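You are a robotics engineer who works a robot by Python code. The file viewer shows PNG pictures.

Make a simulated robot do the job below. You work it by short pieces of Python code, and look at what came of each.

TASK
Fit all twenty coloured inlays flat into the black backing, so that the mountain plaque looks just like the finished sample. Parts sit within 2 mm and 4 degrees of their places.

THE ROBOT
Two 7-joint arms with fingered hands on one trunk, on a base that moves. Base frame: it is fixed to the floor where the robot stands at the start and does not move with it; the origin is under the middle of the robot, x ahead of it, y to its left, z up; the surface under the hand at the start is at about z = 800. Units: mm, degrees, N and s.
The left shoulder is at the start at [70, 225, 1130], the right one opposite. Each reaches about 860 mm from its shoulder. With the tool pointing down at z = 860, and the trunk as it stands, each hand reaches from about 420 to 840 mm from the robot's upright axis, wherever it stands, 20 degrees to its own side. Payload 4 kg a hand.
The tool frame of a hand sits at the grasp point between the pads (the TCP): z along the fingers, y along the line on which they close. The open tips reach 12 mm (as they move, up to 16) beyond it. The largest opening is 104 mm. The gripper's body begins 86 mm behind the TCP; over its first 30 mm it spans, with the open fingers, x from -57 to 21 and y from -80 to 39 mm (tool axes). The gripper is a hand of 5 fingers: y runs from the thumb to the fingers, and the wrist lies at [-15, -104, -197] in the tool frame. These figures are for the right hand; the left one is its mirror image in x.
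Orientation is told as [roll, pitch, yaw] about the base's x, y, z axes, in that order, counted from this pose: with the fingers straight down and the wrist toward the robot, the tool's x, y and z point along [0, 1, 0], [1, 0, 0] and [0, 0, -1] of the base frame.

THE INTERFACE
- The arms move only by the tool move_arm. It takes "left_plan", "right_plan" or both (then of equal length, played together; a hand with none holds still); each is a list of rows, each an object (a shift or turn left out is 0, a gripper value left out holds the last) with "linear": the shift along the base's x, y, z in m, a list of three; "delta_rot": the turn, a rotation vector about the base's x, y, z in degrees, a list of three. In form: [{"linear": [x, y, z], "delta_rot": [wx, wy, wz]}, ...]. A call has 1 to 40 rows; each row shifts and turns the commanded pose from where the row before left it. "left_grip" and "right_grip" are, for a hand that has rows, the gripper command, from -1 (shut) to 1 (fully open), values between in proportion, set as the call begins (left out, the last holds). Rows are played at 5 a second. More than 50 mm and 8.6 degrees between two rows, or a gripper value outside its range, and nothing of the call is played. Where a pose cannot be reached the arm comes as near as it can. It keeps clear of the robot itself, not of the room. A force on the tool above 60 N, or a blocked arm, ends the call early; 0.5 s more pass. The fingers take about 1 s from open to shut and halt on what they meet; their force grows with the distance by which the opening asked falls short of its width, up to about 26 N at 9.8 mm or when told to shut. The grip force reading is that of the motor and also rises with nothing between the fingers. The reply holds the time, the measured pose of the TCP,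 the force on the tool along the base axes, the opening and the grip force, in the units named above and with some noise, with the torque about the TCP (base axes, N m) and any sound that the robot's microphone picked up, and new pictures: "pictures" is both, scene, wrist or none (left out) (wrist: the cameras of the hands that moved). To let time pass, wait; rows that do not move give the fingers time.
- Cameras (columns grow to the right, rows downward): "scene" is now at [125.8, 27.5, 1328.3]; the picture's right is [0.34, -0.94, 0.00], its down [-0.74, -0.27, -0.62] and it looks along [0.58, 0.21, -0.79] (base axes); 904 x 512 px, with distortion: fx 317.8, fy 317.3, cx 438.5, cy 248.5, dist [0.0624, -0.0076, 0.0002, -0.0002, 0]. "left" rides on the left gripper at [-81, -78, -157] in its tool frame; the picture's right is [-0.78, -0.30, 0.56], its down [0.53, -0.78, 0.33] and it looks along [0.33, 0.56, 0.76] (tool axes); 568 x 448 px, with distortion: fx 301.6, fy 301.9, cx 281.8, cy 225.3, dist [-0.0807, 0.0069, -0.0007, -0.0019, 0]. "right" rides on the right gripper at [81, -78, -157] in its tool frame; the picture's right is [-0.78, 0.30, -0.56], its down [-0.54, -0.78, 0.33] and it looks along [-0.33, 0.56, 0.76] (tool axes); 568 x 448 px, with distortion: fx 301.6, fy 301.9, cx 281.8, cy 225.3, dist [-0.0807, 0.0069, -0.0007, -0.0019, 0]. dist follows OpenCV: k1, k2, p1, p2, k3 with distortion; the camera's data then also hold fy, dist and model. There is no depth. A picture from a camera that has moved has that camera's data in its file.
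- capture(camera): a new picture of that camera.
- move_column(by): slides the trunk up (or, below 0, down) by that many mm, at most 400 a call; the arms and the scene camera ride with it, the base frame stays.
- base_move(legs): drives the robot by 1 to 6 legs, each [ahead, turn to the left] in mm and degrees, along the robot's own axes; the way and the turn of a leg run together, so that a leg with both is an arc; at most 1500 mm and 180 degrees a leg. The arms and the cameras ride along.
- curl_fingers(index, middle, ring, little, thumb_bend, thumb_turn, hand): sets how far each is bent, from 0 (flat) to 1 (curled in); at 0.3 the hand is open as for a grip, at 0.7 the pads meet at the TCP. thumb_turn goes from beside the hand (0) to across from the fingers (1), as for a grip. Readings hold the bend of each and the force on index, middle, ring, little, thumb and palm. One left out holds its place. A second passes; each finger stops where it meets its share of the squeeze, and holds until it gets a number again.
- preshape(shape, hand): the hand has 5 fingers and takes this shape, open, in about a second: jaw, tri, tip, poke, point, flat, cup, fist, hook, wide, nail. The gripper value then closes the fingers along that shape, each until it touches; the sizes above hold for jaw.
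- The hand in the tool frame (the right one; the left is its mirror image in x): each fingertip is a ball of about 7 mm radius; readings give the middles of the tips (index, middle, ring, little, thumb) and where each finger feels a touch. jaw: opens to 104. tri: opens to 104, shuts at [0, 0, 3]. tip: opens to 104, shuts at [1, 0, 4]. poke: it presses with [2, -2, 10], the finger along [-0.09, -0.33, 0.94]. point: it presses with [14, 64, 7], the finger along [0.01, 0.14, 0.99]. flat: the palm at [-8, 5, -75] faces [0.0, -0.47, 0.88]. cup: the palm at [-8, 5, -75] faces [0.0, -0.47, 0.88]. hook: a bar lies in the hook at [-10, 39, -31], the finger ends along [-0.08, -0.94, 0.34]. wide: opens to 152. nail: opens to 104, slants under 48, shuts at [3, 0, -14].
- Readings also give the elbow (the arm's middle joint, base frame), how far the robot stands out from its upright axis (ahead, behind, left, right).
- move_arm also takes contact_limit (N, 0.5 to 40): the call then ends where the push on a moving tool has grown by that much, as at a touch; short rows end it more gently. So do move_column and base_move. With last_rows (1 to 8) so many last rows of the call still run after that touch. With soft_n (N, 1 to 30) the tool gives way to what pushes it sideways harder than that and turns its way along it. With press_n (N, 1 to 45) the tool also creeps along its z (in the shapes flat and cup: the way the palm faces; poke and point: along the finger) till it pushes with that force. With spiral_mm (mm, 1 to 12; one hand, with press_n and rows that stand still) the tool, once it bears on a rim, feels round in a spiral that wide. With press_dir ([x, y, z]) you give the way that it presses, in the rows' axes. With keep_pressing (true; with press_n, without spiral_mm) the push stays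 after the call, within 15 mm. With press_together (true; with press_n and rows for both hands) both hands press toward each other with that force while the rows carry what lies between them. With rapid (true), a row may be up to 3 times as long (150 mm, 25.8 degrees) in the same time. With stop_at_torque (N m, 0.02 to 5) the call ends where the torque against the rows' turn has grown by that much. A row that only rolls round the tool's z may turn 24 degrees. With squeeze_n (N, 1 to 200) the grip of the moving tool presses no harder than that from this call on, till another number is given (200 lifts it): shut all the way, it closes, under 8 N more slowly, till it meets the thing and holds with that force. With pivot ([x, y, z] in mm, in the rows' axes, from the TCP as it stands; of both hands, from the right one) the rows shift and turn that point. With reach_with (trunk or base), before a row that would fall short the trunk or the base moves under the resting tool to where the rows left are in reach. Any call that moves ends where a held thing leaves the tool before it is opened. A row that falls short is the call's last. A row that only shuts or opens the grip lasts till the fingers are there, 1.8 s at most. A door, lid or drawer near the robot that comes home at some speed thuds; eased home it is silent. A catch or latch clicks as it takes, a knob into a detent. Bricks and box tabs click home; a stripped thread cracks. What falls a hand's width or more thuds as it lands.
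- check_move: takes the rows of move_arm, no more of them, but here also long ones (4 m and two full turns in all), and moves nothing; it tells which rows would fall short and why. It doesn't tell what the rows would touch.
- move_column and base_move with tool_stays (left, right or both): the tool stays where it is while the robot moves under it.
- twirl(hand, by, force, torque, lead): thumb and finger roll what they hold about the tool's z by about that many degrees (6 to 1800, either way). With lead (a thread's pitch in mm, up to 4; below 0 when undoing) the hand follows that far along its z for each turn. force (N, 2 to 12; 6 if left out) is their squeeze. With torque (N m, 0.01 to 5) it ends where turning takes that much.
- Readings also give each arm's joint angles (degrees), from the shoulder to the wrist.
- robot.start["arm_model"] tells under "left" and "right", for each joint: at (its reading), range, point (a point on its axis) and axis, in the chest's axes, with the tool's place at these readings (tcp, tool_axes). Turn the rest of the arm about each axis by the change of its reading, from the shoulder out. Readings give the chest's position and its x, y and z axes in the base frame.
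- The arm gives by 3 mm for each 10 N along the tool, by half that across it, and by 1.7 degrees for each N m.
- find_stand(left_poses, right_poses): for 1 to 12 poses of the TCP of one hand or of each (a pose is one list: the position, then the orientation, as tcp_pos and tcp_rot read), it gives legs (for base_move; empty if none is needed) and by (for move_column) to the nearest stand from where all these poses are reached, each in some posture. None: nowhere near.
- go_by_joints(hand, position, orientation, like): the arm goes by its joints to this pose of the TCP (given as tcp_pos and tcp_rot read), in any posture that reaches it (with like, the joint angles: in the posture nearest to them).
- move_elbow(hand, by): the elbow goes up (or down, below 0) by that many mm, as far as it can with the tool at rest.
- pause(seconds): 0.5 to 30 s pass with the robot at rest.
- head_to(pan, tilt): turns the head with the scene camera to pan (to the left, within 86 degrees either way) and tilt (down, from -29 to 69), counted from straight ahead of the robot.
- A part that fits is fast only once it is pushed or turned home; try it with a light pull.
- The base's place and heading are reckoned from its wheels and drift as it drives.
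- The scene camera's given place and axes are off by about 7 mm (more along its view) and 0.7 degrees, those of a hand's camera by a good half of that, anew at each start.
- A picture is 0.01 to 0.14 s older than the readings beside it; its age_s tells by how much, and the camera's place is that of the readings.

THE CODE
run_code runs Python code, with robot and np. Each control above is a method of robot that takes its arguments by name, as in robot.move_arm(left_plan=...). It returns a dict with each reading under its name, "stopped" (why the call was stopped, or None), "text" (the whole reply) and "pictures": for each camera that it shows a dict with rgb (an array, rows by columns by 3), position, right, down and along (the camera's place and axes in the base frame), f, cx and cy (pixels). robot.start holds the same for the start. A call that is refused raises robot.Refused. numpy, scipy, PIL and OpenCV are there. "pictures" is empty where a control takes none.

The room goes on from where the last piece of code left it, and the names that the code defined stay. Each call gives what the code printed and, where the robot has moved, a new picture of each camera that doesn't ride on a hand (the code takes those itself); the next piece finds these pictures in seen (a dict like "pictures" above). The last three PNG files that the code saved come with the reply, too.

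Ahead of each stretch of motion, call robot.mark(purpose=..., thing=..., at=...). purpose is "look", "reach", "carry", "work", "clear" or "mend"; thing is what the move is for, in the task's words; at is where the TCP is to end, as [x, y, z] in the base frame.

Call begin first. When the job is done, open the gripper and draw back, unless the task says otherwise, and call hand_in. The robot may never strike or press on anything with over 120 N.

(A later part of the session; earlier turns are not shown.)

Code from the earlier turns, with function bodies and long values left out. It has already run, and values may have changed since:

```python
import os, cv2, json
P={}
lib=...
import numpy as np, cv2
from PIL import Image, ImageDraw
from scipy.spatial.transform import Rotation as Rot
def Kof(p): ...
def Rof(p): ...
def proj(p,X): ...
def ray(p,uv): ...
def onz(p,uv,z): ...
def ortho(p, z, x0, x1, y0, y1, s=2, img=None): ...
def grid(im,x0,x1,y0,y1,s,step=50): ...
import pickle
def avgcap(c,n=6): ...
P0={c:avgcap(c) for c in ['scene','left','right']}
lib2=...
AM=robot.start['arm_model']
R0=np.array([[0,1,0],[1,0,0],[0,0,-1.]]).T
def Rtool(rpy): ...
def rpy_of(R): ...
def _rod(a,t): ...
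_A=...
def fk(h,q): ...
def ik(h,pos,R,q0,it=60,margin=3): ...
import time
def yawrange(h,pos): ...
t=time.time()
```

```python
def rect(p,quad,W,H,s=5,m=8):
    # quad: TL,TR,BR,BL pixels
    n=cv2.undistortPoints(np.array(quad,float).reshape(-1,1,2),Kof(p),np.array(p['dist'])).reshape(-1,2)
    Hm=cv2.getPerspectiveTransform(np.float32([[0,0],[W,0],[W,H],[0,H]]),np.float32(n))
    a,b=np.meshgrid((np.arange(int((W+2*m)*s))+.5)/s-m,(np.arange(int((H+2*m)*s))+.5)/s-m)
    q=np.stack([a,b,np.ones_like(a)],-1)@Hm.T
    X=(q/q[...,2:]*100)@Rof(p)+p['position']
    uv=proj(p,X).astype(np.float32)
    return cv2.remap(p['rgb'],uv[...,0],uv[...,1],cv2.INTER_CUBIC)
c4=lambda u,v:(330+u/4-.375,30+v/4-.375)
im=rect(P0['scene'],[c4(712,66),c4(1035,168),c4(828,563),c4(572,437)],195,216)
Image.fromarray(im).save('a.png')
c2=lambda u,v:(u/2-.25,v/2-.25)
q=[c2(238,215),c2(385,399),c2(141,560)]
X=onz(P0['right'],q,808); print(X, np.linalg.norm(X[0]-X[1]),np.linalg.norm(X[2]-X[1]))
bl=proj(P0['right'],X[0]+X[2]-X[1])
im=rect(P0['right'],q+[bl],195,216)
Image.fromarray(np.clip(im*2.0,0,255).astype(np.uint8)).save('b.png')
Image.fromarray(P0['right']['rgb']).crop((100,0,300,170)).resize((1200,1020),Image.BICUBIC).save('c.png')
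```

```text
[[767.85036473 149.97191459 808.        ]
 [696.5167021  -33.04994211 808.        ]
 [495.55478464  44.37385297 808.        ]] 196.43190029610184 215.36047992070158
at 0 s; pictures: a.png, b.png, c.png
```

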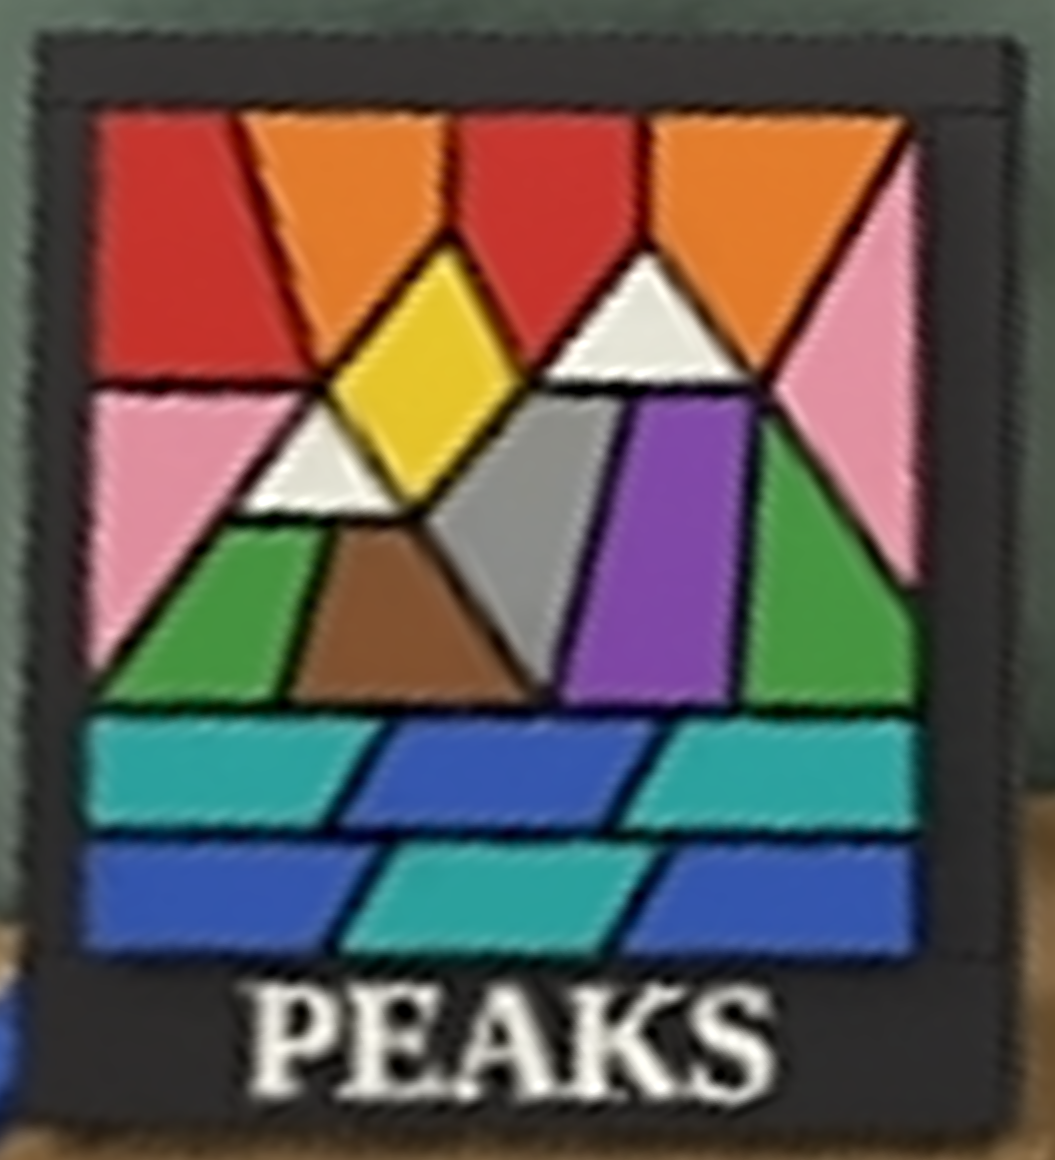

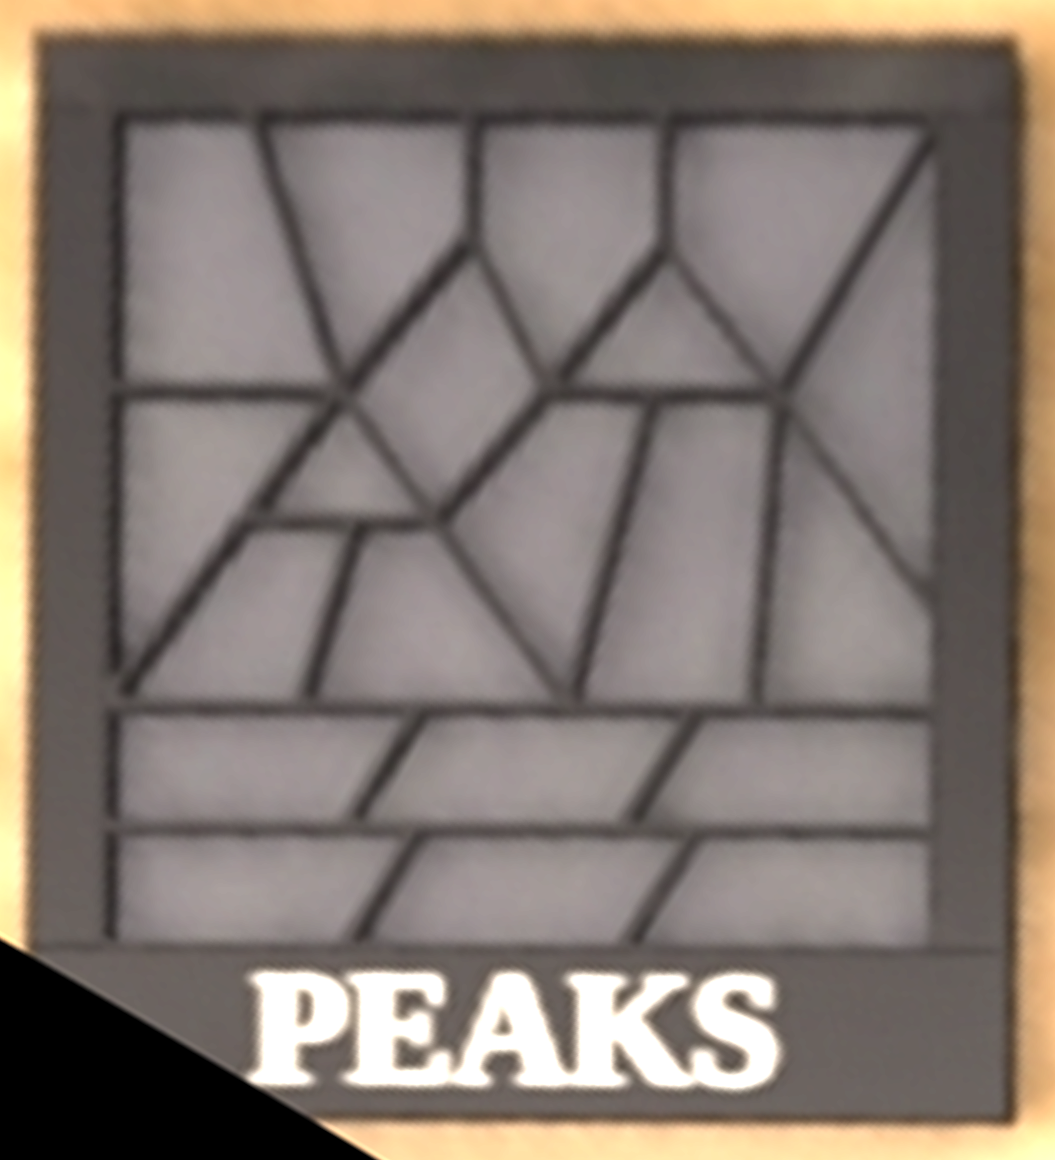

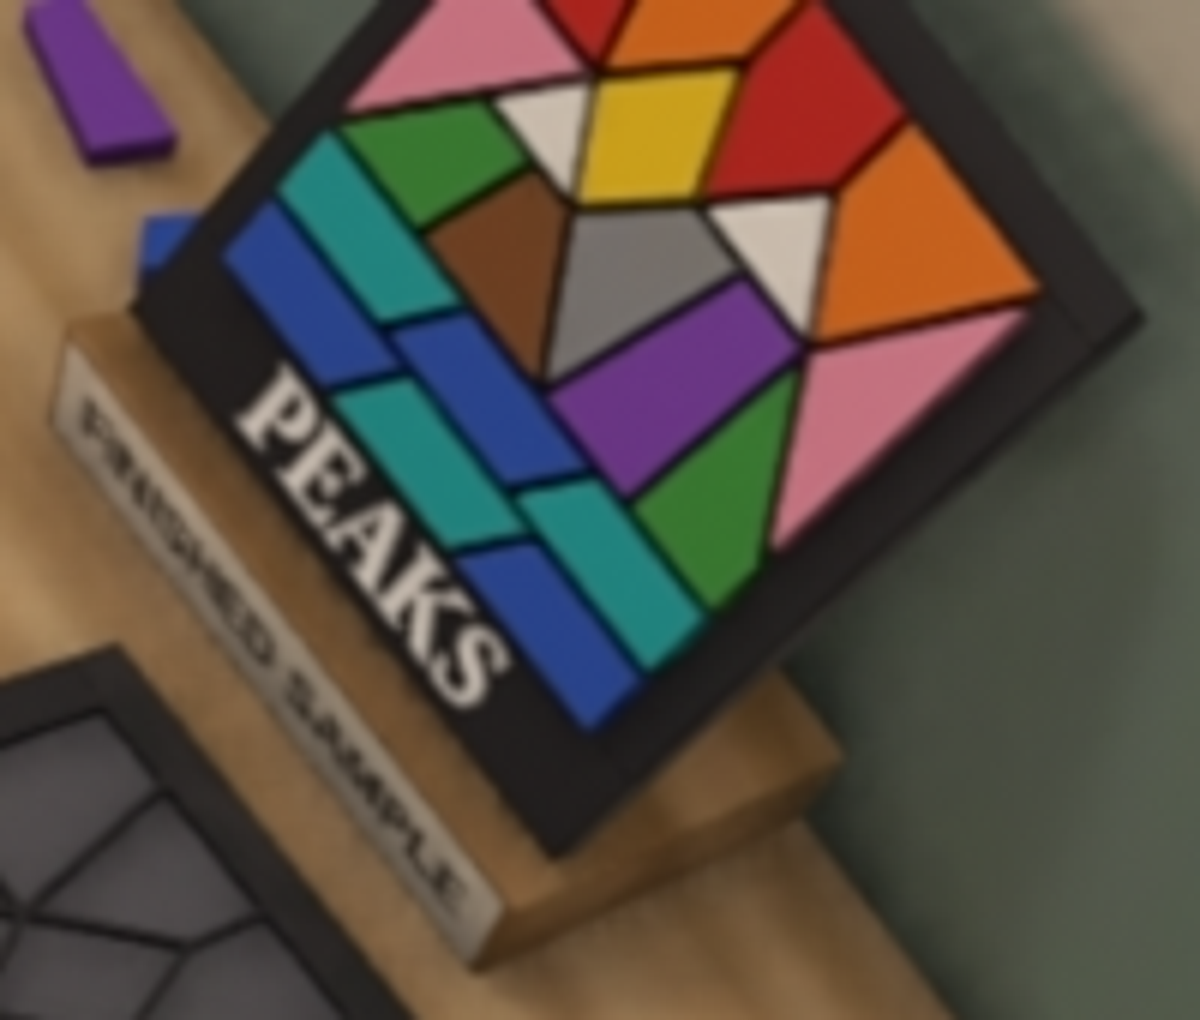

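```python
N=dict(TL=(112,112),T1=(257,112),T2=(472,113),T3=(665,114),TR=(936,116),A=(470,243),B=(665,250),L1=(112,390),C=(343,390),D=(552,392),E=(650,393),F=(781,394),
G=(247,519),H=(360,520),I=(440,521),R1=(934,603),L2=(110,705),J=(305,706),K=(572,707),M=(757,708),R2=(934,710),N1=(423,707),N2=(698,709),
L3=(108,824),O1=(350,825),P1=(420,826),O2=(627,827),P2=(695,828),R3=(932,830),BL=(107,944),Q1=(349,945),Q2=(627,946),BR=(931,948))
Hm=cv2.getPerspectiveTransform(np.float32([N['TL'],N['TR'],N['BR'],N['BL']]),np.float32([[-83,83],[83,83],[83,-83],[-83,-83]]))
NODE={k:cv2.perspectiveTransform(np.float32([[v]]),Hm)[0,0].astype(float) for k,v in N.items()}
CELL=dict(red1='TL L1 C T1',orange1='T1 C A T2',red2='T2 A D B T3',orange2='T3 B F TR',pink2='TR F R1',yellow='A C I D',white2='B D F',pink1='L1 L2 C',white1='C G I',
green1='G L2 J H',brown='H J K I',grey='D I K E',purple='E K M F',green2='F M R2 R1',teal1='L2 L3 O1 N1',blueM='N1 O1 O2 N2',teal3='N2 O2 R3 R2',blue1='L3 BL Q1 P1',tealM='P1 Q1 Q2 P2',blue3='P2 Q2 BR R3')
CELL={k:v.split() for k,v in CELL.items()}
lib3=r'''
def rot2(d):
    t=np.radians(d); return np.array([[np.cos(t),-np.sin(t)],[np.sin(t),np.cos(t)]])
def inset(P,d):
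    P=np.asarray(P,float); n=len(P); E=np.roll(P,-1,0)-P; E/=np.linalg.norm(E,axis=1)[:,None]
    Nn=np.c_[-E[:,1],E[:,0]]; c=(Nn*P).sum(1)+d
    return np.array([np.linalg.solve(np.array([Nn[i-1],Nn[i]]),[c[i-1],c[i]]) for i in range(n)])
def centroid(P):
    Q=np.roll(P,-1,0); c=P[:,0]*Q[:,1]-Q[:,0]*P[:,1]; return ((P+Q)*c[:,None]).sum(0)/(3*c.sum())
def area(P):
    Q=np.roll(P,-1,0); return (P[:,0]*Q[:,1]-Q[:,0]*P[:,1]).sum()/2
def wrap(a): return (np.asarray(a)+180)%360-180
def sdist(P,X):
    E=np.roll(P,-1,0)-P; E/=np.linalg.norm(E,axis=1)[:,None]; Nn=np.c_[E[:,1],-E[:,0]]
    return (X@Nn.T-(Nn*P).sum(1)).max(-1)
'''
open('lib3.py','w').write(lib3); exec(lib3)
def shapes(d=1.3):
    S={};Cn={}
    for k,v in CELL.items():
        P=inset([NODE[n] for n in v],d); c=centroid(P); S[k]=P-c; Cn[k]=c
    return S,Cn
SH,CEN=shapes()
for k in SH: print(k,round(area(SH[k])),np.round(np.linalg.norm(np.roll(SH[k],-1,0)-SH[k],axis=1),1))
print({k:np.round(v,1).tolist() for k,v in NODE.items()})
grid(ortho(P0['left'],808,450,1020,100,480,2.5),450,1020,100,480,2.5).save('a.png')
```

```text
red1 1861 [52.9 43.5 55.4 27. ]
orange1 1317 [54.  36.1 24.2 40.2]
red2 1406 [24.3 31.7 33.9 25.4 36.3]
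orange2 1608 [25.4 34.7 59.5 51.1]
pink2 1242 [57.8 47.1 88.2]
yellow 994 [36.  30.  31.7 31.3]
white2 512 [32.  40.7 32.7]
pink1 1228 [57.6 71.9 42.7]
white1 378 [27.9 33.7 28.3]
green1 972 [43.  35.7 36.  20.4]
brown 1103 [36.  49.5 42.5 14.5]
grey 1175 [32.6 41.8 60.1 17.5]
purple 1755 [61.9 34.4 60.2 24. ]
green2 1232 [58.  33.  19.6 48. ]
teal1 1119 [21.1 46.7 24.7 59.4]
blueM 1106 [24.7 52.7 24.5 52.4]
teal3 1095 [24.5 57.9 21.3 45.5]
blue1 1128 [21.3 46.7 24.7 59.3]
tealM 1113 [24.7 53.  24.2 52.4]
blue3 1085 [24.2 57.7 20.9 45.7]
{'TL': [-83.0, 83.0], 'T1': [-53.8, 83.1], 'T2': [-10.5, 83.1], 'T3': [28.4, 83.1], 'TR': [83.0, 83.0], 'A': [-10.7, 57.2], 'B': [28.6, 56.0], 'L1': [-82.7, 27.5], 'C': [-36.1, 27.8], 'D': [6.0, 27.6], 'E': [25.7, 27.5], 'F': [52.1, 27.4], 'G': [-55.3, 1.9], 'H': [-32.5, 1.8], 'I': [-16.4, 1.7], 'R1': [83.2, -14.2], 'L2': [-82.7, -35.3], 'J': [-43.4, -35.3], 'K': [10.4, -35.3], 'M': [47.7, -35.3], 'R2': [83.3, -35.5], 'N1': [-19.6, -35.4], 'N2': [35.8, -35.5], 'L3': [-82.9, -59.1], 'O1': [-34.2, -59.0], 'P1': [-20.1, -59.2], 'O2': [21.6, -59.2], 'P2': [35.3, -59.3], 'R3': [83.1, -59.5], 'BL': [-83.0, -83.0], 'Q1': [-34.2, -83.0], 'Q2': [21.8, -82.9], 'BR': [83.0, -83.0]}
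at 0 s; pictures: a.png
```

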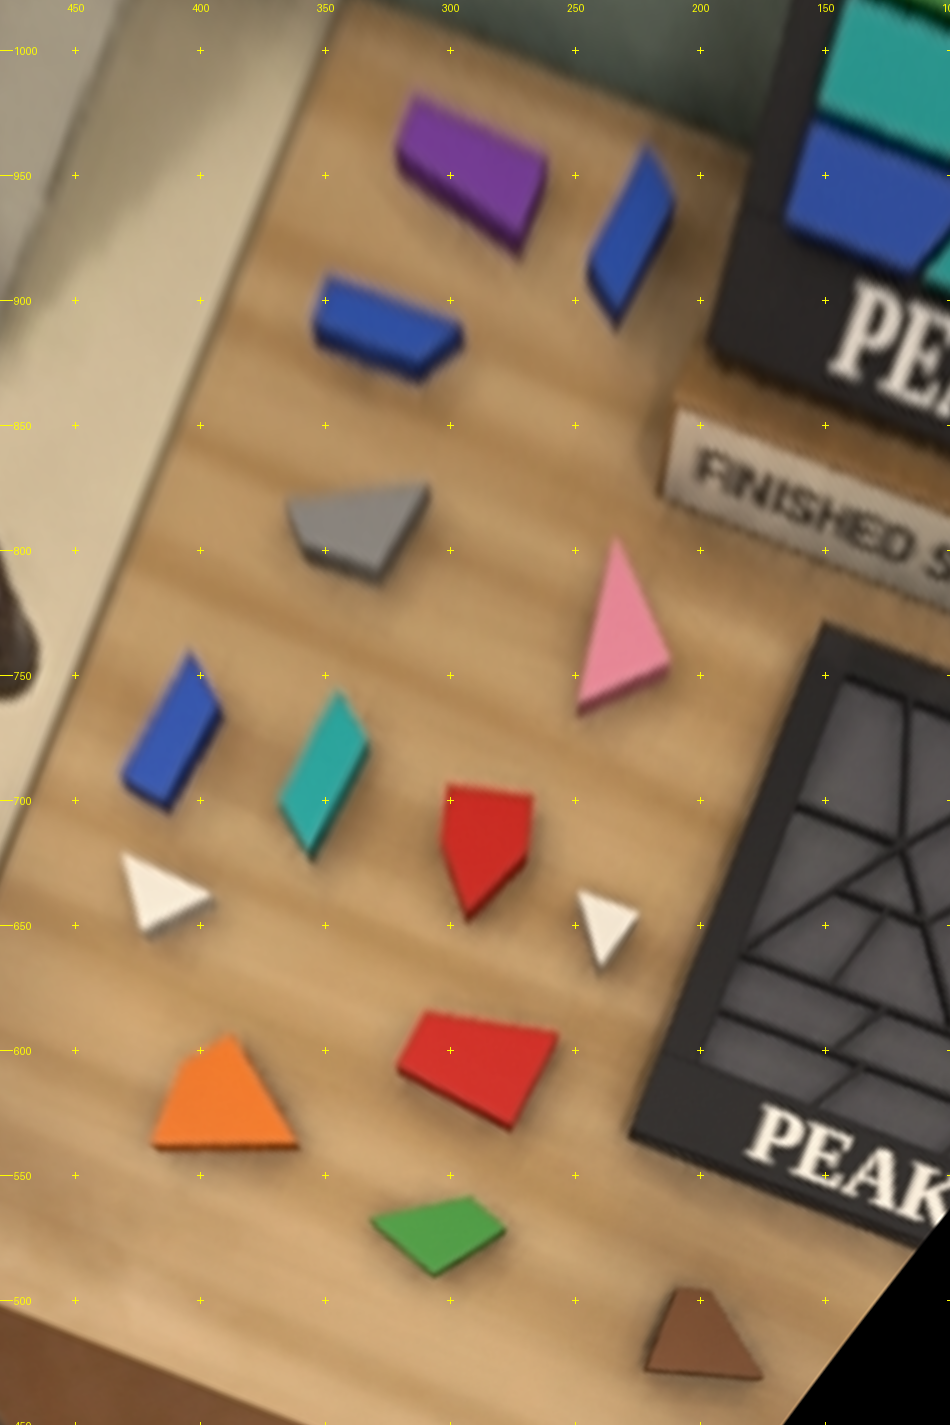

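```python
lib4=r'''
from scipy.special import ndtr
def nproj(p,X):
    Y=(np.asarray(X,float)-p['position'])@Rof(p).T
    return Y[...,:2]/Y[...,2:]*p['f']
_UG={}
def ugrid(p):
    key=(p['rgb'].shape,p['f'])
    if key not in _UG:
        h,w=p['rgb'].shape[:2]; u,v=np.meshgrid(np.arange(w),np.arange(h))
        n=cv2.undistortPointsIter(np.stack([u,v],-1).reshape(-1,1,2).astype(float),Kof(p),np.array(p['dist'],float),None,None,(3,40,1e-10))
        _UG[key]=n.reshape(h,w,2)*p['f']
    return _UG[key]
def edist(Q,U):
    if area(Q)<0: Q=Q[::-1]
    E=np.roll(Q,-1,0)-Q; E=E/np.maximum(np.linalg.norm(E,axis=1),1e-9)[:,None]; Nn=np.c_[-E[:,1],E[:,0]]
    return U@Nn.T-(Nn*Q).sum(1)   # + inside
def cover(Q,U,sg): return ndtr(edist(Q,U)/sg).prod(-1)
def hull(Q): return Q[cv2.convexHull(Q.astype(np.float32),returnPoints=False)[:,0]]
def prism(S,x,y,th,zt,h):
    P=S@rot2(th).T+[x,y]; return np.c_[P,np.full(len(P),zt)],np.c_[P,np.full(len(P),zt-h)]
def piece_basis(p,T,B,U,sg):
    t=nproj(p,T); b=nproj(p,B); n=len(T)
    ct=cover(t,U,sg); ch=np.maximum(cover(hull(np.r_[t,b]),U,sg),ct)
    cs=[]
    for i in range(n):
        j=(i+1)%n; nr=np.cross(T[j]-T[i],T[i]-B[i])
        q=np.array([t[i],t[j],b[j],b[i]])
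        if nr@(p['position']-T[i])>0 and abs(area(q))>1e-3:
            d=edist(q,U); c=ndtr(d/sg); cs.append(np.maximum(c[:,0]+c[:,2]-1,0)*np.maximum(c[:,1]+c[:,3]-1,0)+1e-7*np.exp(np.minimum(d.min(1),0)/2))
        else: cs.append(np.zeros(len(U)))
    cs=np.array(cs).T; cs=cs/np.maximum(cs.sum(1,keepdims=True),1e-30)*(ch-ct)[:,None]
    return ct,cs,1-ch
def band(p,T,B,w=4.):
    G=ugrid(p); uv=proj(p,np.r_[T,B]); H,W=G.shape[:2]
    if (uv<-5000).any(): return None
    x0,y0=np.maximum(np.floor(uv.min(0)-w-3),0).astype(int); x1,y1=np.minimum(np.ceil(uv.max(0)+w+3),[W,H]).astype(int)
    if x1-x0<4 or y1-y0<4: return None
    yy,xx=np.mgrid[y0:y1,x0:x1]; yy=yy.ravel(); xx=xx.ravel(); U=G[yy,xx]
    t=nproj(p,T); hl=hull(np.r_[t,nproj(p,B)])
    k=(edist(hl,U).min(1)>-w)&(edist(t,U).min(1)<w+1)
    if 'mask' in p and p['mask'] is not None: k&=p['mask'][yy,xx]
    if k.sum()<30: return None
    return U[k],p['rgb'][yy[k],xx[k]].astype(float),yy[k],xx[k]
def piece_res(p,T,B,bd,sg,w=None):
    U,I=bd[:2]; ct,cs,cb=piece_basis(p,T,B,U,sg)
    V=(U-U.mean(0))/30
    A=np.c_[ct,cs,cb,cb*V[:,0],cb*V[:,1],ct*V[:,0],ct*V[:,1]]
    Aw=A if w is None else A*w[:,None]; Iw=I if w is None else I*w[:,None]
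    n=cs.shape[1]; Rg=np.zeros((n+2,A.shape[1]))
    for i in range(n): Rg[i,0]=-.55*.7; Rg[i,1+i]=.7
    Rg[n,-1]=Rg[n+1,-2]=3
    c=np.linalg.solve(Aw.T@Aw+Rg.T@Rg+1e-4*np.eye(A.shape[1]),Aw.T@Iw)
    return Iw-Aw@c, I-A@c, c
def fit_generic(views,geom,x0,steps,sched=((2.5,7),(1.4,4),(1.0,3.5),(1.0,3.5)),prior=None,its=3):
    x=np.array(x0,float); steps=np.array(steps,float); rms=np.nan
    for sg,wd in sched:
        bds=[band(p,*geom(x,i),wd) for i,p in enumerate(views)]
        idx=[i for i in range(len(views)) if bds[i] is not None]
        if not idx: return x,np.inf,None
        ws={i:None for i in idx}
        for it in range(its):
            for i in idx:
                e=np.linalg.norm(piece_res(views[i],*geom(x,i),bds[i],sg,ws[i])[1],axis=1)
                s=max(2.5*np.median(e),8); ws[i]=1/np.sqrt(1+(e/s)**2)
            def f(x):
                r=np.concatenate([piece_res(views[i],*geom(x,i),bds[i],sg,ws[i])[0].ravel() for i in idx])
                return r if prior is None else np.r_[r,prior(x)]
            r=f(x); J=np.array([(f(x+np.eye(len(x))[k]*steps[k])-r)/steps[k] for k in range(len(x))]).T
            Hs=J.T@J; dx=-np.linalg.solve(Hs+np.diag(1e-3*np.diag(Hs)+1e-6),J.T@r)
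            dx/=max(1,np.abs(dx/steps).max()/60); x=x+dx
            rms=np.sqrt((r**2).mean())
    return x,rms,Hs
def fit_piece(views,S,x0,zt,h=8.,**kw):
    return fit_generic(views,lambda x,i:prism(S,x[0],x[1],x[2],zt,h),x0,[.05,.05,.15],**kw)
def show(p,polys,fn=None,box=None,s=6,gain=1.,cols=None):
    uv=np.concatenate([proj(p,q) for q in polys]) if polys else None
    if box is None: box=(*(uv.min(0)-15).astype(int),*(uv.max(0)+15).astype(int))
    box=tuple(int(b) for b in box)
    im=Image.fromarray(np.clip(255*(p['rgb']/255.)**(1/gain),0,255).astype(np.uint8)).crop(box); im=im.resize((int(im.width*s),int(im.height*s)),Image.BICUBIC); d=ImageDraw.Draw(im)
    for n,q in enumerate(polys):
        q=np.asarray(q); q=np.concatenate([np.linspace(q[i],q[(i+1)%len(q)],4) for i in range(len(q))])
        w=(proj(p,q)-box[:2]+.5)*s
        if np.abs(w).max()<2e4: d.line([tuple(a) for a in w],fill=(cols[n] if cols else (0,255,255)),width=1)
    if fn: im.save(fn)
    return im
'''
open('lib4.py','w').write(lib4); exec(lib4)
guess=dict(purple=('left',953,290),blueM=('left',928,228),blue1=('left',894,327),grey=('left',811,335),pink1=('left',764,232),blue3=('left',726,411),tealM=('left',711,351),red2=('left',684,287),
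 white2=('left',662,416),white1=('left',652,238),red1=('left',594,288),orange2=('left',579,390),green1=('left',527,303),brown=('left',485,200),
 pink2=('right',757,-101),yellow=('right',663,-91),teal3=('right',592,-50),teal1=('right',497,-37),green2=('right',418,20),orange1=('scene',445,124))
def coarse(p,S,x,y,zt,h=8):
    best=[]
    T,B=prism(S,x,y,0,zt,h); r=np.linalg.norm(S,axis=1).max()+3
    C=np.array([[np.cos(a),np.sin(a)] for a in np.linspace(0,2*np.pi,12,endpoint=False)])*r
    T,B=prism(C,x,y,0,zt,h); G=ugrid(p); uv=proj(p,np.r_[T,B]); x0,y0=np.maximum(uv.min(0),0).astype(int); x1,y1=uv.max(0).astype(int)
    bd=(G[y0:y1,x0:x1].reshape(-1,2),p['rgb'][y0:y1,x0:x1].reshape(-1,3).astype(float))
    sc=[(piece_res(p,*prism(S,x,y,th,zt,h),bd,1.5)[0]**2).mean() for th in range(0,360,8)]
    sc=np.array(sc); k=[i for i in np.argsort(sc) if sc[i]<=sc[i-1] and sc[i]<=sc[(i+1)%len(sc)]][:3]
    out=[fit_piece([p],S,[x,y,8*i],zt,h)[:2] for i in k]
    return sorted(out,key=lambda o:o[1])
PP0={}
t=time.time()
for k,(c,x,y) in guess.items():
    o=coarse(P0[c],SH[k],x,y,808); PP0[k]=o[0][0]
    print(k,[(np.round(a,1).tolist(),round(b,1)) for a,b in o],'turn',round(float(wrap(-111.3-o[0][0][2]))))
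print(time.time()-t)
for c,box in(('left',(280,60,568,310)),('right',(0,160,280,380))):
    show(P0[c],[prism(SH[k],*PP0[k],808,8)[0] for k in guess if guess[k][0]==c],c+'.png',box,4)
```

```text
purple [([955.6, 290.3, 338.6], np.float64(3.5)), ([957.3, 292.0, 149.6], np.float64(5.4)), ([958.7, 281.4, 72.8], np.float64(19.5))] turn -90
blueM [([929.2, 226.8, 152.6], np.float64(6.3)), ([929.2, 226.8, 332.6], np.float64(6.3))] turn 96
blue1 [([891.6, 327.6, 249.8], np.float64(4.6)), ([890.6, 327.0, 69.8], np.float64(6.3))] turn -1
grey [([810.9, 336.9, 23.4], np.float64(4.0)), ([815.3, 345.1, 309.3], np.float64(9.2)), ([807.1, 332.8, 181.5], np.float64(12.8))] turn -135
pink1 [([766.9, 231.3, 113.7], np.float64(4.0)), ([762.1, 224.9, 243.8], np.float64(13.8)), ([761.3, 231.8, 22.8], np.float64(14.7))] turn 135
blue3 [([727.0, 411.0, 150.1], np.float64(4.8)), ([725.0, 411.3, 329.8], np.float64(7.3)), ([739.6, 416.5, 210.1], np.float64(27.8))] turn 99
tealM [([711.6, 350.7, 152.5], np.float64(6.3)), ([711.5, 350.7, 332.4], np.float64(6.3))] turn 96
red2 [([684.7, 286.8, 261.4], np.float64(6.8)), ([685.0, 287.2, 41.9], np.float64(10.1)), ([686.4, 286.4, 127.8], np.float64(10.9))] turn -13
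white2 [([662.8, 416.4, 65.2], np.float64(5.2)), ([660.5, 416.0, 296.8], np.float64(7.4)), ([661.3, 418.0, 193.8], np.float64(8.1))] turn -176
white1 [([650.4, 237.7, 196.9], np.float64(7.4)), ([651.4, 236.5, 70.3], np.float64(9.0)), ([650.3, 236.0, 322.9], np.float64(10.0))] turn 52
red1 [([596.2, 288.4, 332.2], np.float64(5.3)), ([596.6, 290.1, 136.1], np.float64(11.5)), ([594.3, 294.0, 161.9], np.float64(13.1))] turn -83
orange2 [([578.8, 392.4, 209.9], np.float64(4.8)), ([580.9, 393.0, 90.8], np.float64(6.8)), ([581.9, 391.4, 325.2], np.float64(8.5))] turn 39
green1 [([527.5, 303.9, 228.2], np.float64(4.8)), ([527.3, 299.2, 45.7], np.float64(12.6))] turn 21
brown [([484.6, 200.1, 265.2], np.float64(3.8)), ([485.3, 204.7, 139.6], np.float64(7.9)), ([487.0, 203.4, 24.7], np.float64(8.0))] turn -17
pink2 [([760.1, -101.1, 271.2], np.float64(3.2)), ([752.5, -93.6, 62.2], np.float64(9.2)), ([767.5, -95.1, 120.6], np.float64(9.9))] turn -23
yellow [([660.9, -90.0, 250.2], np.float64(4.6)), ([660.2, -90.2, 70.5], np.float64(5.4)), ([661.2, -88.1, 348.2], np.float64(8.8))] turn -2
teal3 [([593.0, -49.8, -4.5], np.float64(4.9)), ([593.2, -48.9, 175.4], np.float64(6.7))] turn -107
teal1 [([496.9, -36.3, 139.4], np.float64(5.1)), ([498.2, -36.1, 319.1], np.float64(6.5))] turn 109
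green2 [([417.8, 17.3, 210.6], np.float64(5.5)), ([409.5, 22.7, 69.8], np.float64(9.6)), ([414.0, 28.0, -11.8], np.float64(10.6))] turn 38
orange1 [([448.7, 122.4, 321.3], np.float64(6.5)), ([452.7, 122.6, 71.4], np.float64(8.9)), ([450.8, 124.6, 194.7], np.float64(10.0))] turn -73
11.853774309158325
at 0 s; pictures: left.png, right.png
```

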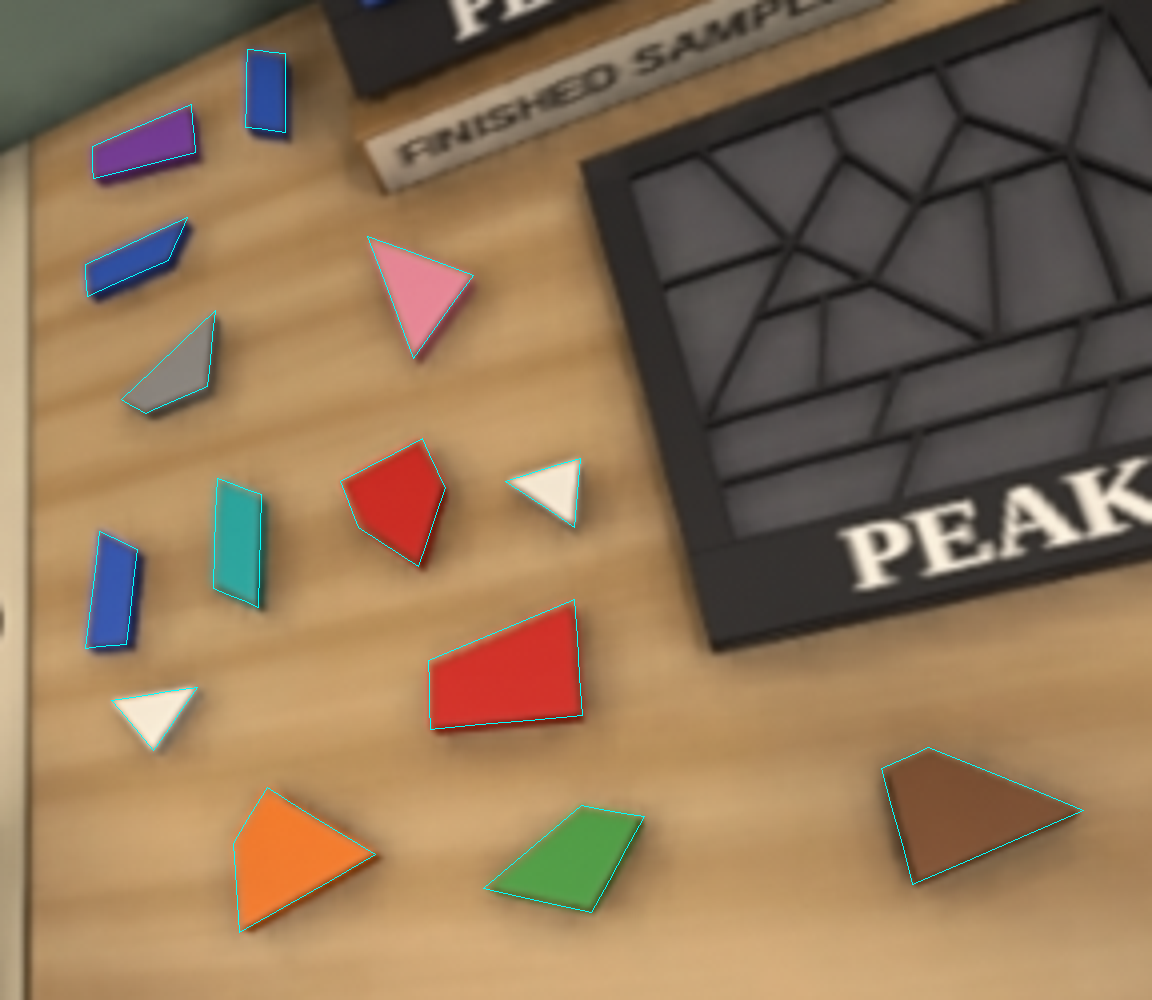

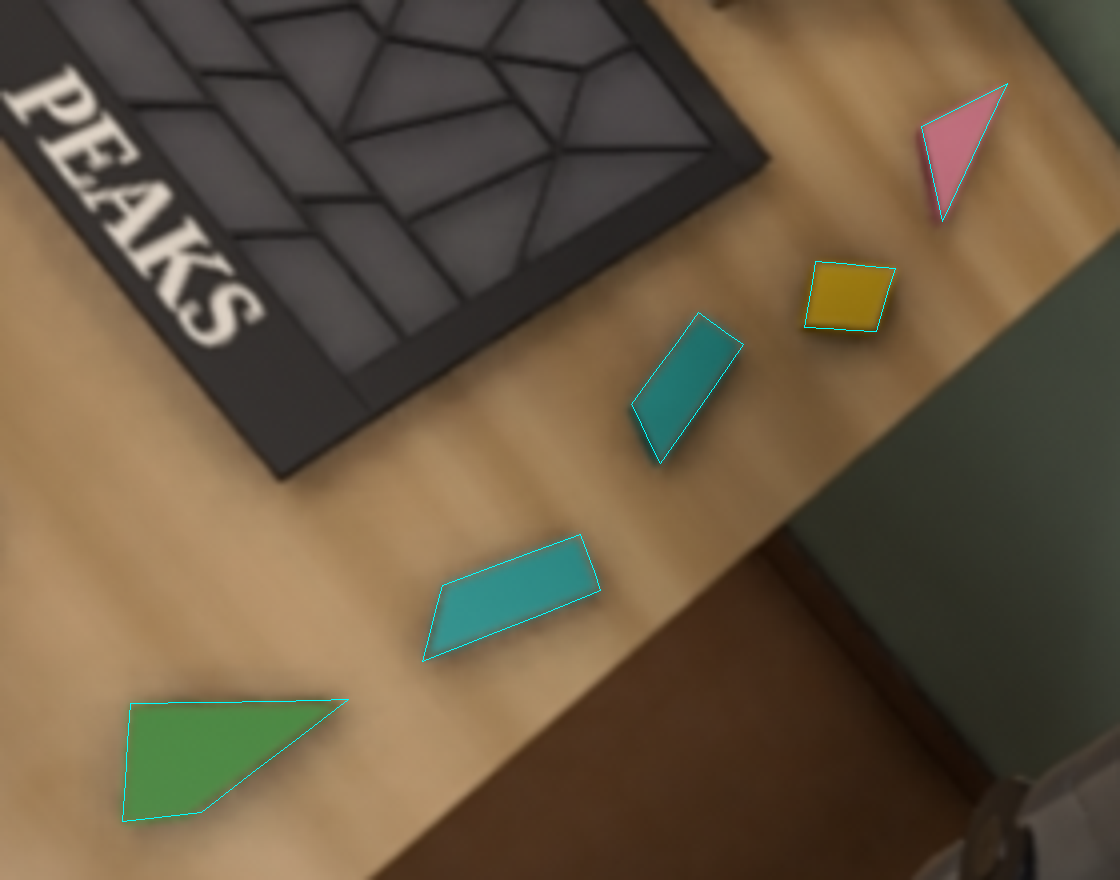

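```python
def chk(h,cur,curyaw,pts):
    rows=[];p=np.array(cur,float);y=curyaw
    for q in pts:
        d=np.array(q[:3])-p; dy=q[3]-y; n=int(max(1,np.ceil(abs(dy)/80)))
        rows+=[dict(linear=(d/1000/n).tolist(),delta_rot=[0,0,dy/n])]*n; p=np.array(q[:3],float); y=q[3]
    return robot.check_move(**{h+'_plan':rows})
L=robot.start['left_tcp_pos']
t=time.time()
r=chk('left',L,0,[[340,100,850,0],[340,100,800,0]]); print(r, time.time()-t)
for pt in [(330,100),(330,0),(380,0),(380,150),(500,-60),(580,-60),(700,190),(760,190)]:
    ok=[]
    for y in range(-180,151,30):
        r=chk('left',L,0,[[500,200,900,y/2],[*pt,860,y],[*pt,795,y]])
        ok.append((y,r['text']))
    print(pt,[y for y,tx in ok if 'short' not in tx or 'no row' in tx.lower()])
print(ok[0],ok[6],time.time()-t)
```

```text
{'stopped': None, 'text': 'left hand would fall short: row 1, 2 (row 1: joint 4 at its end (1 is at the shoulder); short by 176.0 mm and 0.0 degrees; another posture of the arm reaches the last pose; with reach_with the robot looks for a place from which the rows are in reach)\nleft fingertips at the last pose, as now bent (base frame): [[398.0, 94.0, 797.0], [399.0, 111.0, 796.0], [400.0, 128.0, 800.0], [397.0, 143.0, 819.0], [281.0, 100.0, 798.0]]', 'left hand would fall short': 'row 1, 2 (row 1: joint 4 at its end (1 is at the shoulder); short by 176.0 mm and 0.0 degrees; another posture of the arm reaches the last pose; with reach_with the robot looks for a place from which the rows are in reach)', 'left fingertips at the last pose, as now bent (base frame)': [[398.0, 94.0, 797.0], [399.0, 111.0, 796.0], [400.0, 128.0, 800.0], [397.0, 143.0, 819.0], [281.0, 100.0, 798.0]], 'pictures': {}} 0.3378944396972656
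(330, 100) [-180, -150, -120, -90, -60, 30]
(330, 0) [-180, -150, -120, -90, -60, -30, 0, 30]
(380, 0) [-180, -150, -120, -90, -60, -30, 0, 30, 60]
(380, 150) [-180, -150, -120, -90, -60, -30, 30, 60]
(500, -60) [-180, -150, -120, -90, -60, -30, 0, 30]
(580, -60) [-120, -90, -60, -30, 0, 30, 60]
(700, 190) [-60, -30, 0, 30, 60]
(760, 190) [-30, 0, 30]
(-180, 'left hand would fall short: row 3, 4, 5 (row 3: the arm is stretched; short by 4.0 mm and 1.0 degrees; no clear posture reaches the last pose from here; it does with the base 300.0 mm ahead and 0.0 to the left; with reach_with the robot looks for a place from which the rows are in reach)\nleft fingertips at the last pose, as now bent (base frame): [[702.0, 196.0, 792.0], [701.0, 179.0, 791.0], [700.0, 162.0, 795.0], [703.0, 146.0, 814.0], [819.0, 190.0, 793.0]]') (0, 'every row is in reach\nleft fingertips at the last pose, as now bent (base frame): [[818.0, 184.0, 792.0], [819.0, 201.0, 791.0], [820.0, 218.0, 795.0], [817.0, 233.0, 814.0], [701.0, 190.0, 793.0]]') 40.74968433380127
at 0 s; pictures: scene
```

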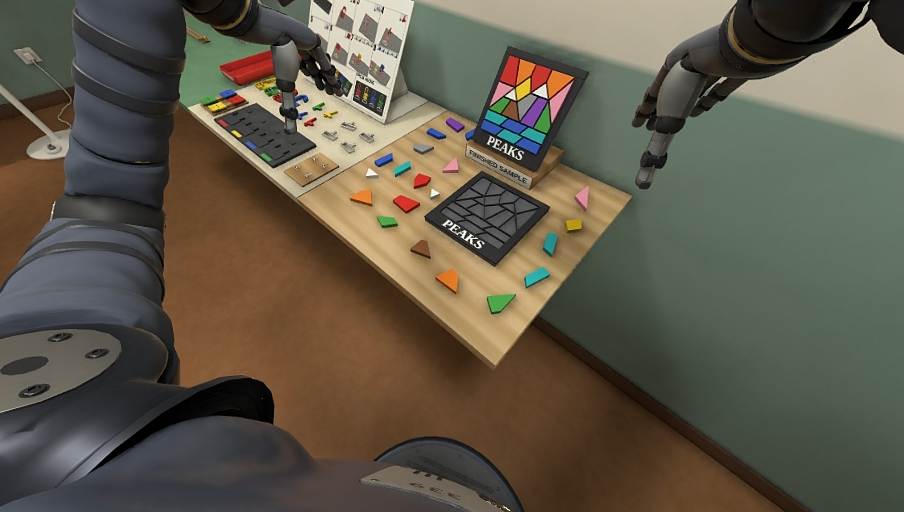

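```python
robot.mark(purpose='reach',thing='inlays and backing on the table',at=[780,460,1080])
r=robot.base_move(legs=[[0,71.1],[306,0],[110,-92.8]]); print(r['text'])
robot.mark(purpose='look',thing='inlays and backing',at=r['left_tcp_pos'])
r=robot.head_to(pan=0,tilt=52); print(r['head pan, tilt'])
P1={c:avgcap(c) for c in ['scene','left','right']}
for c in['left','right']: Image.fromarray(P1[c]['rgb']).resize((1136,896),Image.BICUBIC).save(c+'.png')
ST=r
```

```text
t: 9.2
left_tcp_pos: [778.7, 471.8, 1079.0]
left_tcp_rot: [0.0, 0.0, -23.4]
left_wrist_force: [0.1, 0.0, 0.8]
left_wrist_torque: [-0.01, 0.01, 0.02]
left_gripper_width: 103.9
left_finger_force: 0.1
left_shape: jaw
left_bend: [0.3, 0.3, 0.3, 0.3, 0.3, 0.97]
left_finger forces: [0.0, 0.0, 0.0, 0.0, 0.0, 0.1]
left_fingertips: [[-5.8, 58.3, 2.5], [10.7, 58.6, 4.6], [27.6, 59.2, 0.3], [43.2, 57.6, -18.5], [-0.2, -59.5, 2.5]]
left_joint angles: [53.3, 54.6, -8.9, 114.3, 61.6, -111.9, 26.7]
left_elbow: [596.0, 690.4, 1030.0]
right_tcp_pos: [610.7, 55.6, 1110.4]
right_tcp_rot: [-0.1, -0.1, -23.3]
right_wrist_force: [-0.1, -0.7, -1.0]
right_wrist_torque: [0.01, -0.01, -0.02]
right_gripper_width: 103.3
right_finger_force: 0.0
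right_shape: jaw
right_bend: [0.3, 0.3, 0.3, 0.3, 0.3, 0.97]
right_finger forces: [0.0, 0.0, 0.0, 0.1, 0.0, 0.0]
right_fingertips: [[5.5, 58.1, 2.7], [-11.3, 59.3, 3.7], [-27.8, 59.1, -0.3], [-43.4, 57.8, -18.6], [0.6, -58.8, 2.1]]
right_joint angles: [97.5, 31.2, -65.0, 111.8, -110.8, 106.5, -108.0]
right_elbow: [365.6, -155.5, 1177.5]
trunk travel left (down, up): [-625.0, 315.0]
robot x, y, heading: [182.2, 332.2, -23.4]
stands out: [578.0, 270.0, 572.0, 453.0]
chest position: [183.2, 334.2, 1129.6]
chest axes: [[0.9184, -0.3955, 0.0002], [0.3955, 0.9184, -0.0004], [0.0, 0.0005, 1.0]]
head pan, tilt: [19.9, 51.8]
[-0.1, 52.0]
at 10 s; pictures: scene, left.png, right.png
```

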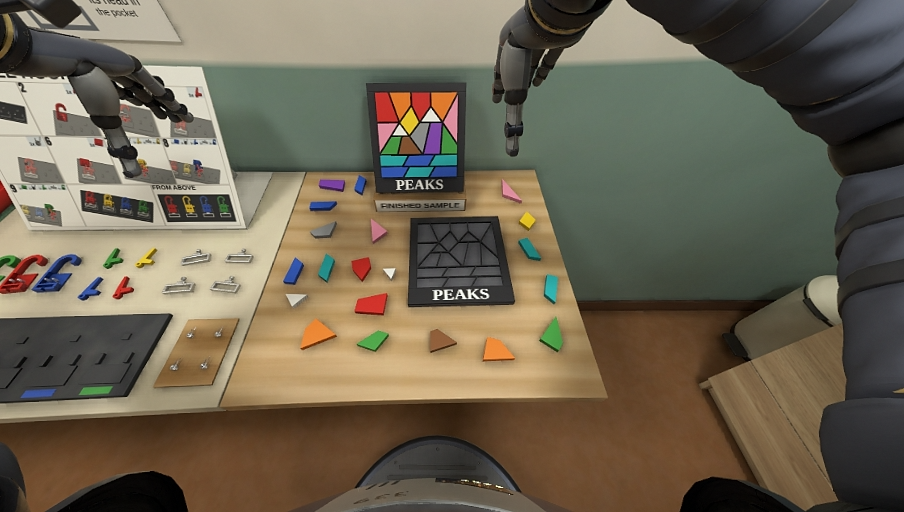

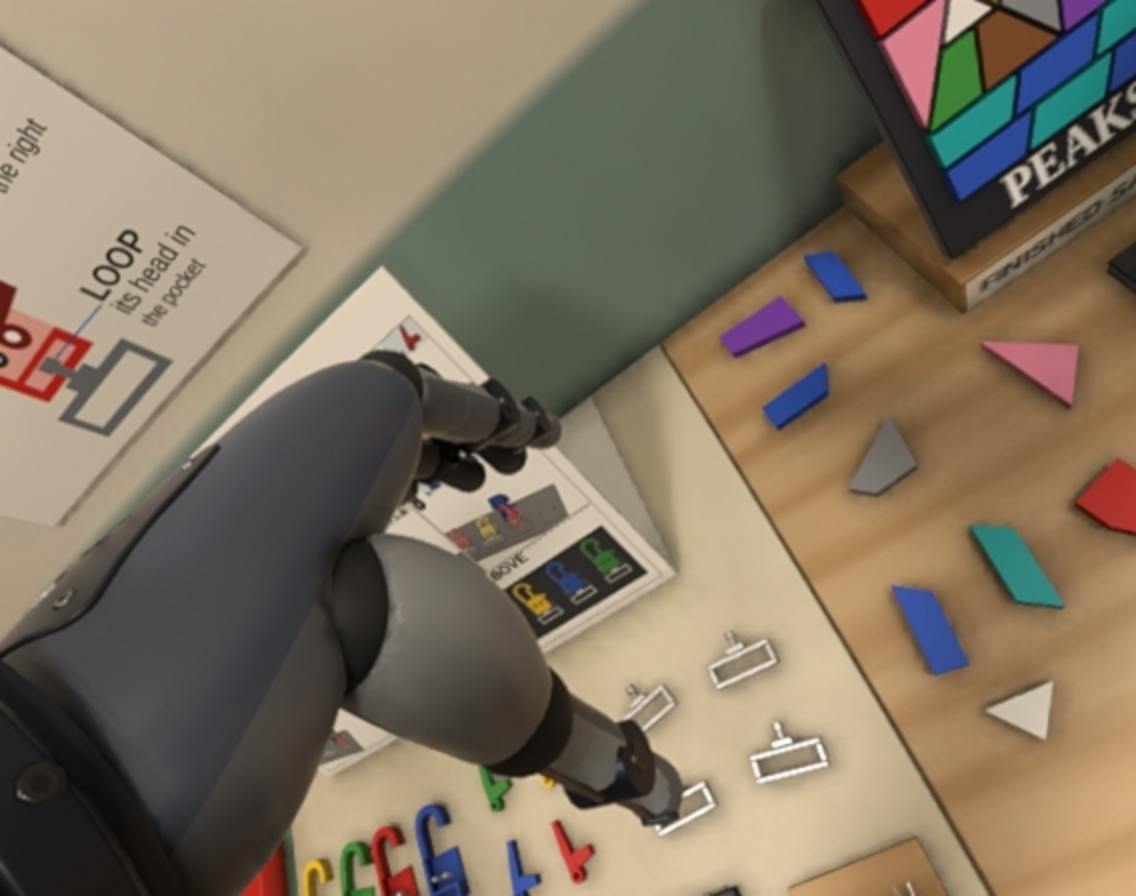

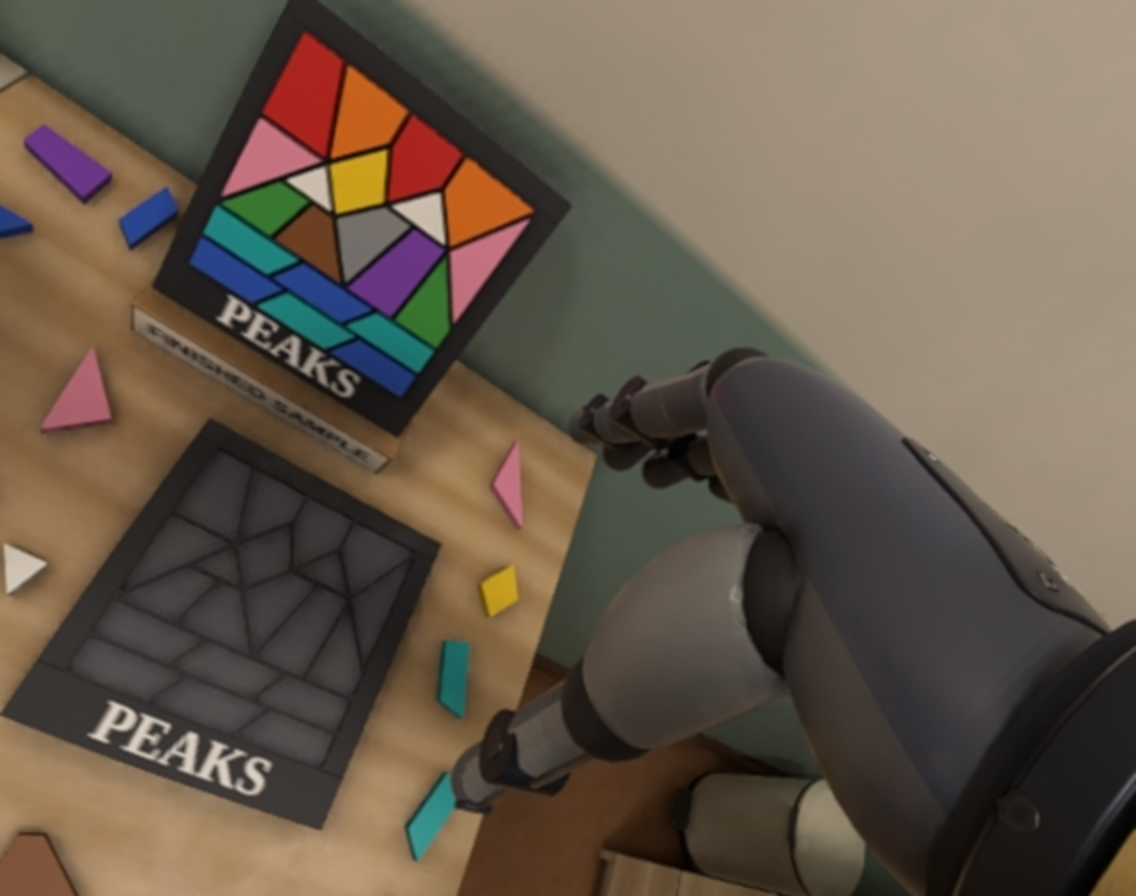

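```python
HD=-23.4; O=np.array([182.2,332.2,0]); RW=Rot.from_euler('z',HD,degrees=True).as_matrix()
toW=lambda p:(np.asarray(p,float)-O)@RW
fromW=lambda p:np.asarray(p,float)@RW.T+O
def picW(p):
    p=dict(p); p['position']=toW(p['position'])
    for k in('right','down','along'): p[k]=np.asarray(p[k])@RW
    return p
for c in('left','right'):
    rs=[robot.capture(camera=c) for i in range(12)]
    ps=[picW(r['pictures'][c]) for r in rs]
    print(c,np.std([p['position'] for p in ps],0),np.degrees(np.std([p['along'] for p in ps],0)),np.mean([p['position'] for p in ps],0))
    print(np.std([p['rgb'].astype(float) for p in ps],0).mean())
print({k:v for k,v in rs[0].items() if k!='pictures'})
W1={c:picW(P1[c]) for c in P1}
PP={k:np.r_[toW([*v[:2],0])[:2],v[2]-HD] for k,v in PP0.items()}
for c in('left','right','scene'):
    print(c)
    for k in PP:
        uv=proj(W1[c],[*PP[k][:2],808])
        if 15<uv[0]<W1[c]['rgb'].shape[1]-15 and 15<uv[1]<433:
            x,e,_=fit_piece([W1[c]],SH[k],PP[k],808,sched=((5,14),(2.5,7),(1.4,4),(1.,3.5)))
            print(k,np.round(PP[k],1),np.round(x-PP[k],1),round(e,1))
```

```text
left [0. 0. 0.] [6.36110936e-15 6.36110936e-15 0.00000000e+00] [ 415.61704371  282.93121599 1236.        ]
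4.249297702159568
right [0.00000000e+00 0.00000000e+00 2.27373675e-13] [6.36110936e-15 0.00000000e+00 6.36110936e-15] [ 425.70510306   -1.99630297 1267.6       ]
4.250742506270645
{'stopped': None, 'text': 'taken', 'taken': ''}
left
purple [726.4 268.7 362. ] [-6.7 -2.   0.5] 4.0
blueM [727.4 199.9 176. ] [-6.2 -1.4  1.2] 5.9
blue1 [652.9 277.5 273.2] [-7.  -2.7  0.5] 3.9
grey [575.1 254.   46.8] [-6.9 -2.8  0. ] 4.2
pink1 [576.7 139.6 137.1] [-5.9 -2.5  1.1] 4.5
blue3 [468.7 288.7 173.5] [-7.4 -3.8  0.7] 6.2
tealM [478.5 227.2 175.9] [-5.9 -2.7  0.7] 7.0
white2 [407.6 268.1  88.6] [-7.3 -4.3  0.3] 6.2
right
purple [726.4 268.7 362. ] [-4.3 -2.1  0. ] 4.2
blueM [727.4 199.9 176. ] [-5.  -1.3  0. ] 6.1
pink1 [576.7 139.6 137.1] [-5.2  0.6  0.2] 5.0
brown [330.   -1.1 288.6] [-6.1  3.6 -0.2] 3.2
pink2 [ 702.4 -168.2  294.6] [-3.6  3.9  0.1] 3.7
yellow [ 607.  -197.4  273.6] [-3.6  3.  -0.3] 5.1
teal3 [ 528.7 -187.4   18.9] [-4.7  2.5  0.3] 3.5
teal1 [ 435.2 -213.2  162.8] [-4.1  1.7  0.2] 7.0
scene
purple [726.4 268.7 362. ] [14.7 -5.5 -0.1] 5.1
blueM [727.4 199.9 176. ] [14.  -4.5 -1. ] 9.2
blue1 [652.9 277.5 273.2] [14.5 -5.1 -0.6] 7.0
grey [575.1 254.   46.8] [14.3 -3.7 -0.6] 5.8
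pink1 [576.7 139.6 137.1] [13.4 -2.6 -0.5] 5.7
blue3 [468.7 288.7 173.5] [15.2 -3.6 -0.1] 7.1
tealM [478.5 227.2 175.9] [14.8 -2.5 -0.6] 6.9
red2 [479.3 157.9 284.8] [14.3 -1.5 -0.2] 7.6
white2 [407.6 268.1  88.6] [  3.5 -13.3  35.3] 9.6
white1 [467.2  99.2 220.3] [  2.3 -11.1 -78.5] 8.9
red1 [397.4 124.2 355.6] [14.  -0.2 -0.6] 7.0
orange2 [340.1 212.7 233.3] [15.8 -1.1 -0.5] 6.5
green1 [328.2 111.1 251.6] [14.7  0.8 -0.5] 7.9
brown [330.   -1.1 288.6] [12.9  3.1 -1.4] 7.5
pink2 [ 702.4 -168.2  294.6] [12.6  1.9  0.4] 7.8
yellow [ 607.  -197.4  273.6] [12.8  2.1 -2.4] 7.0
teal3 [ 528.7 -187.4   18.9] [12.   2.6 -0. ] 4.9
teal1 [ 435.2 -213.2  162.8] [12.9  3.1  0.6] 6.6
green2 [ 341.3 -195.4  234. ] [12.7  3.2  0.1] 8.4
orange1 [327.9 -86.7 344.7] [-1.9 -5.9 -0.2] 6.5
at 10 s; pictures: none, as the robot has not moved
```

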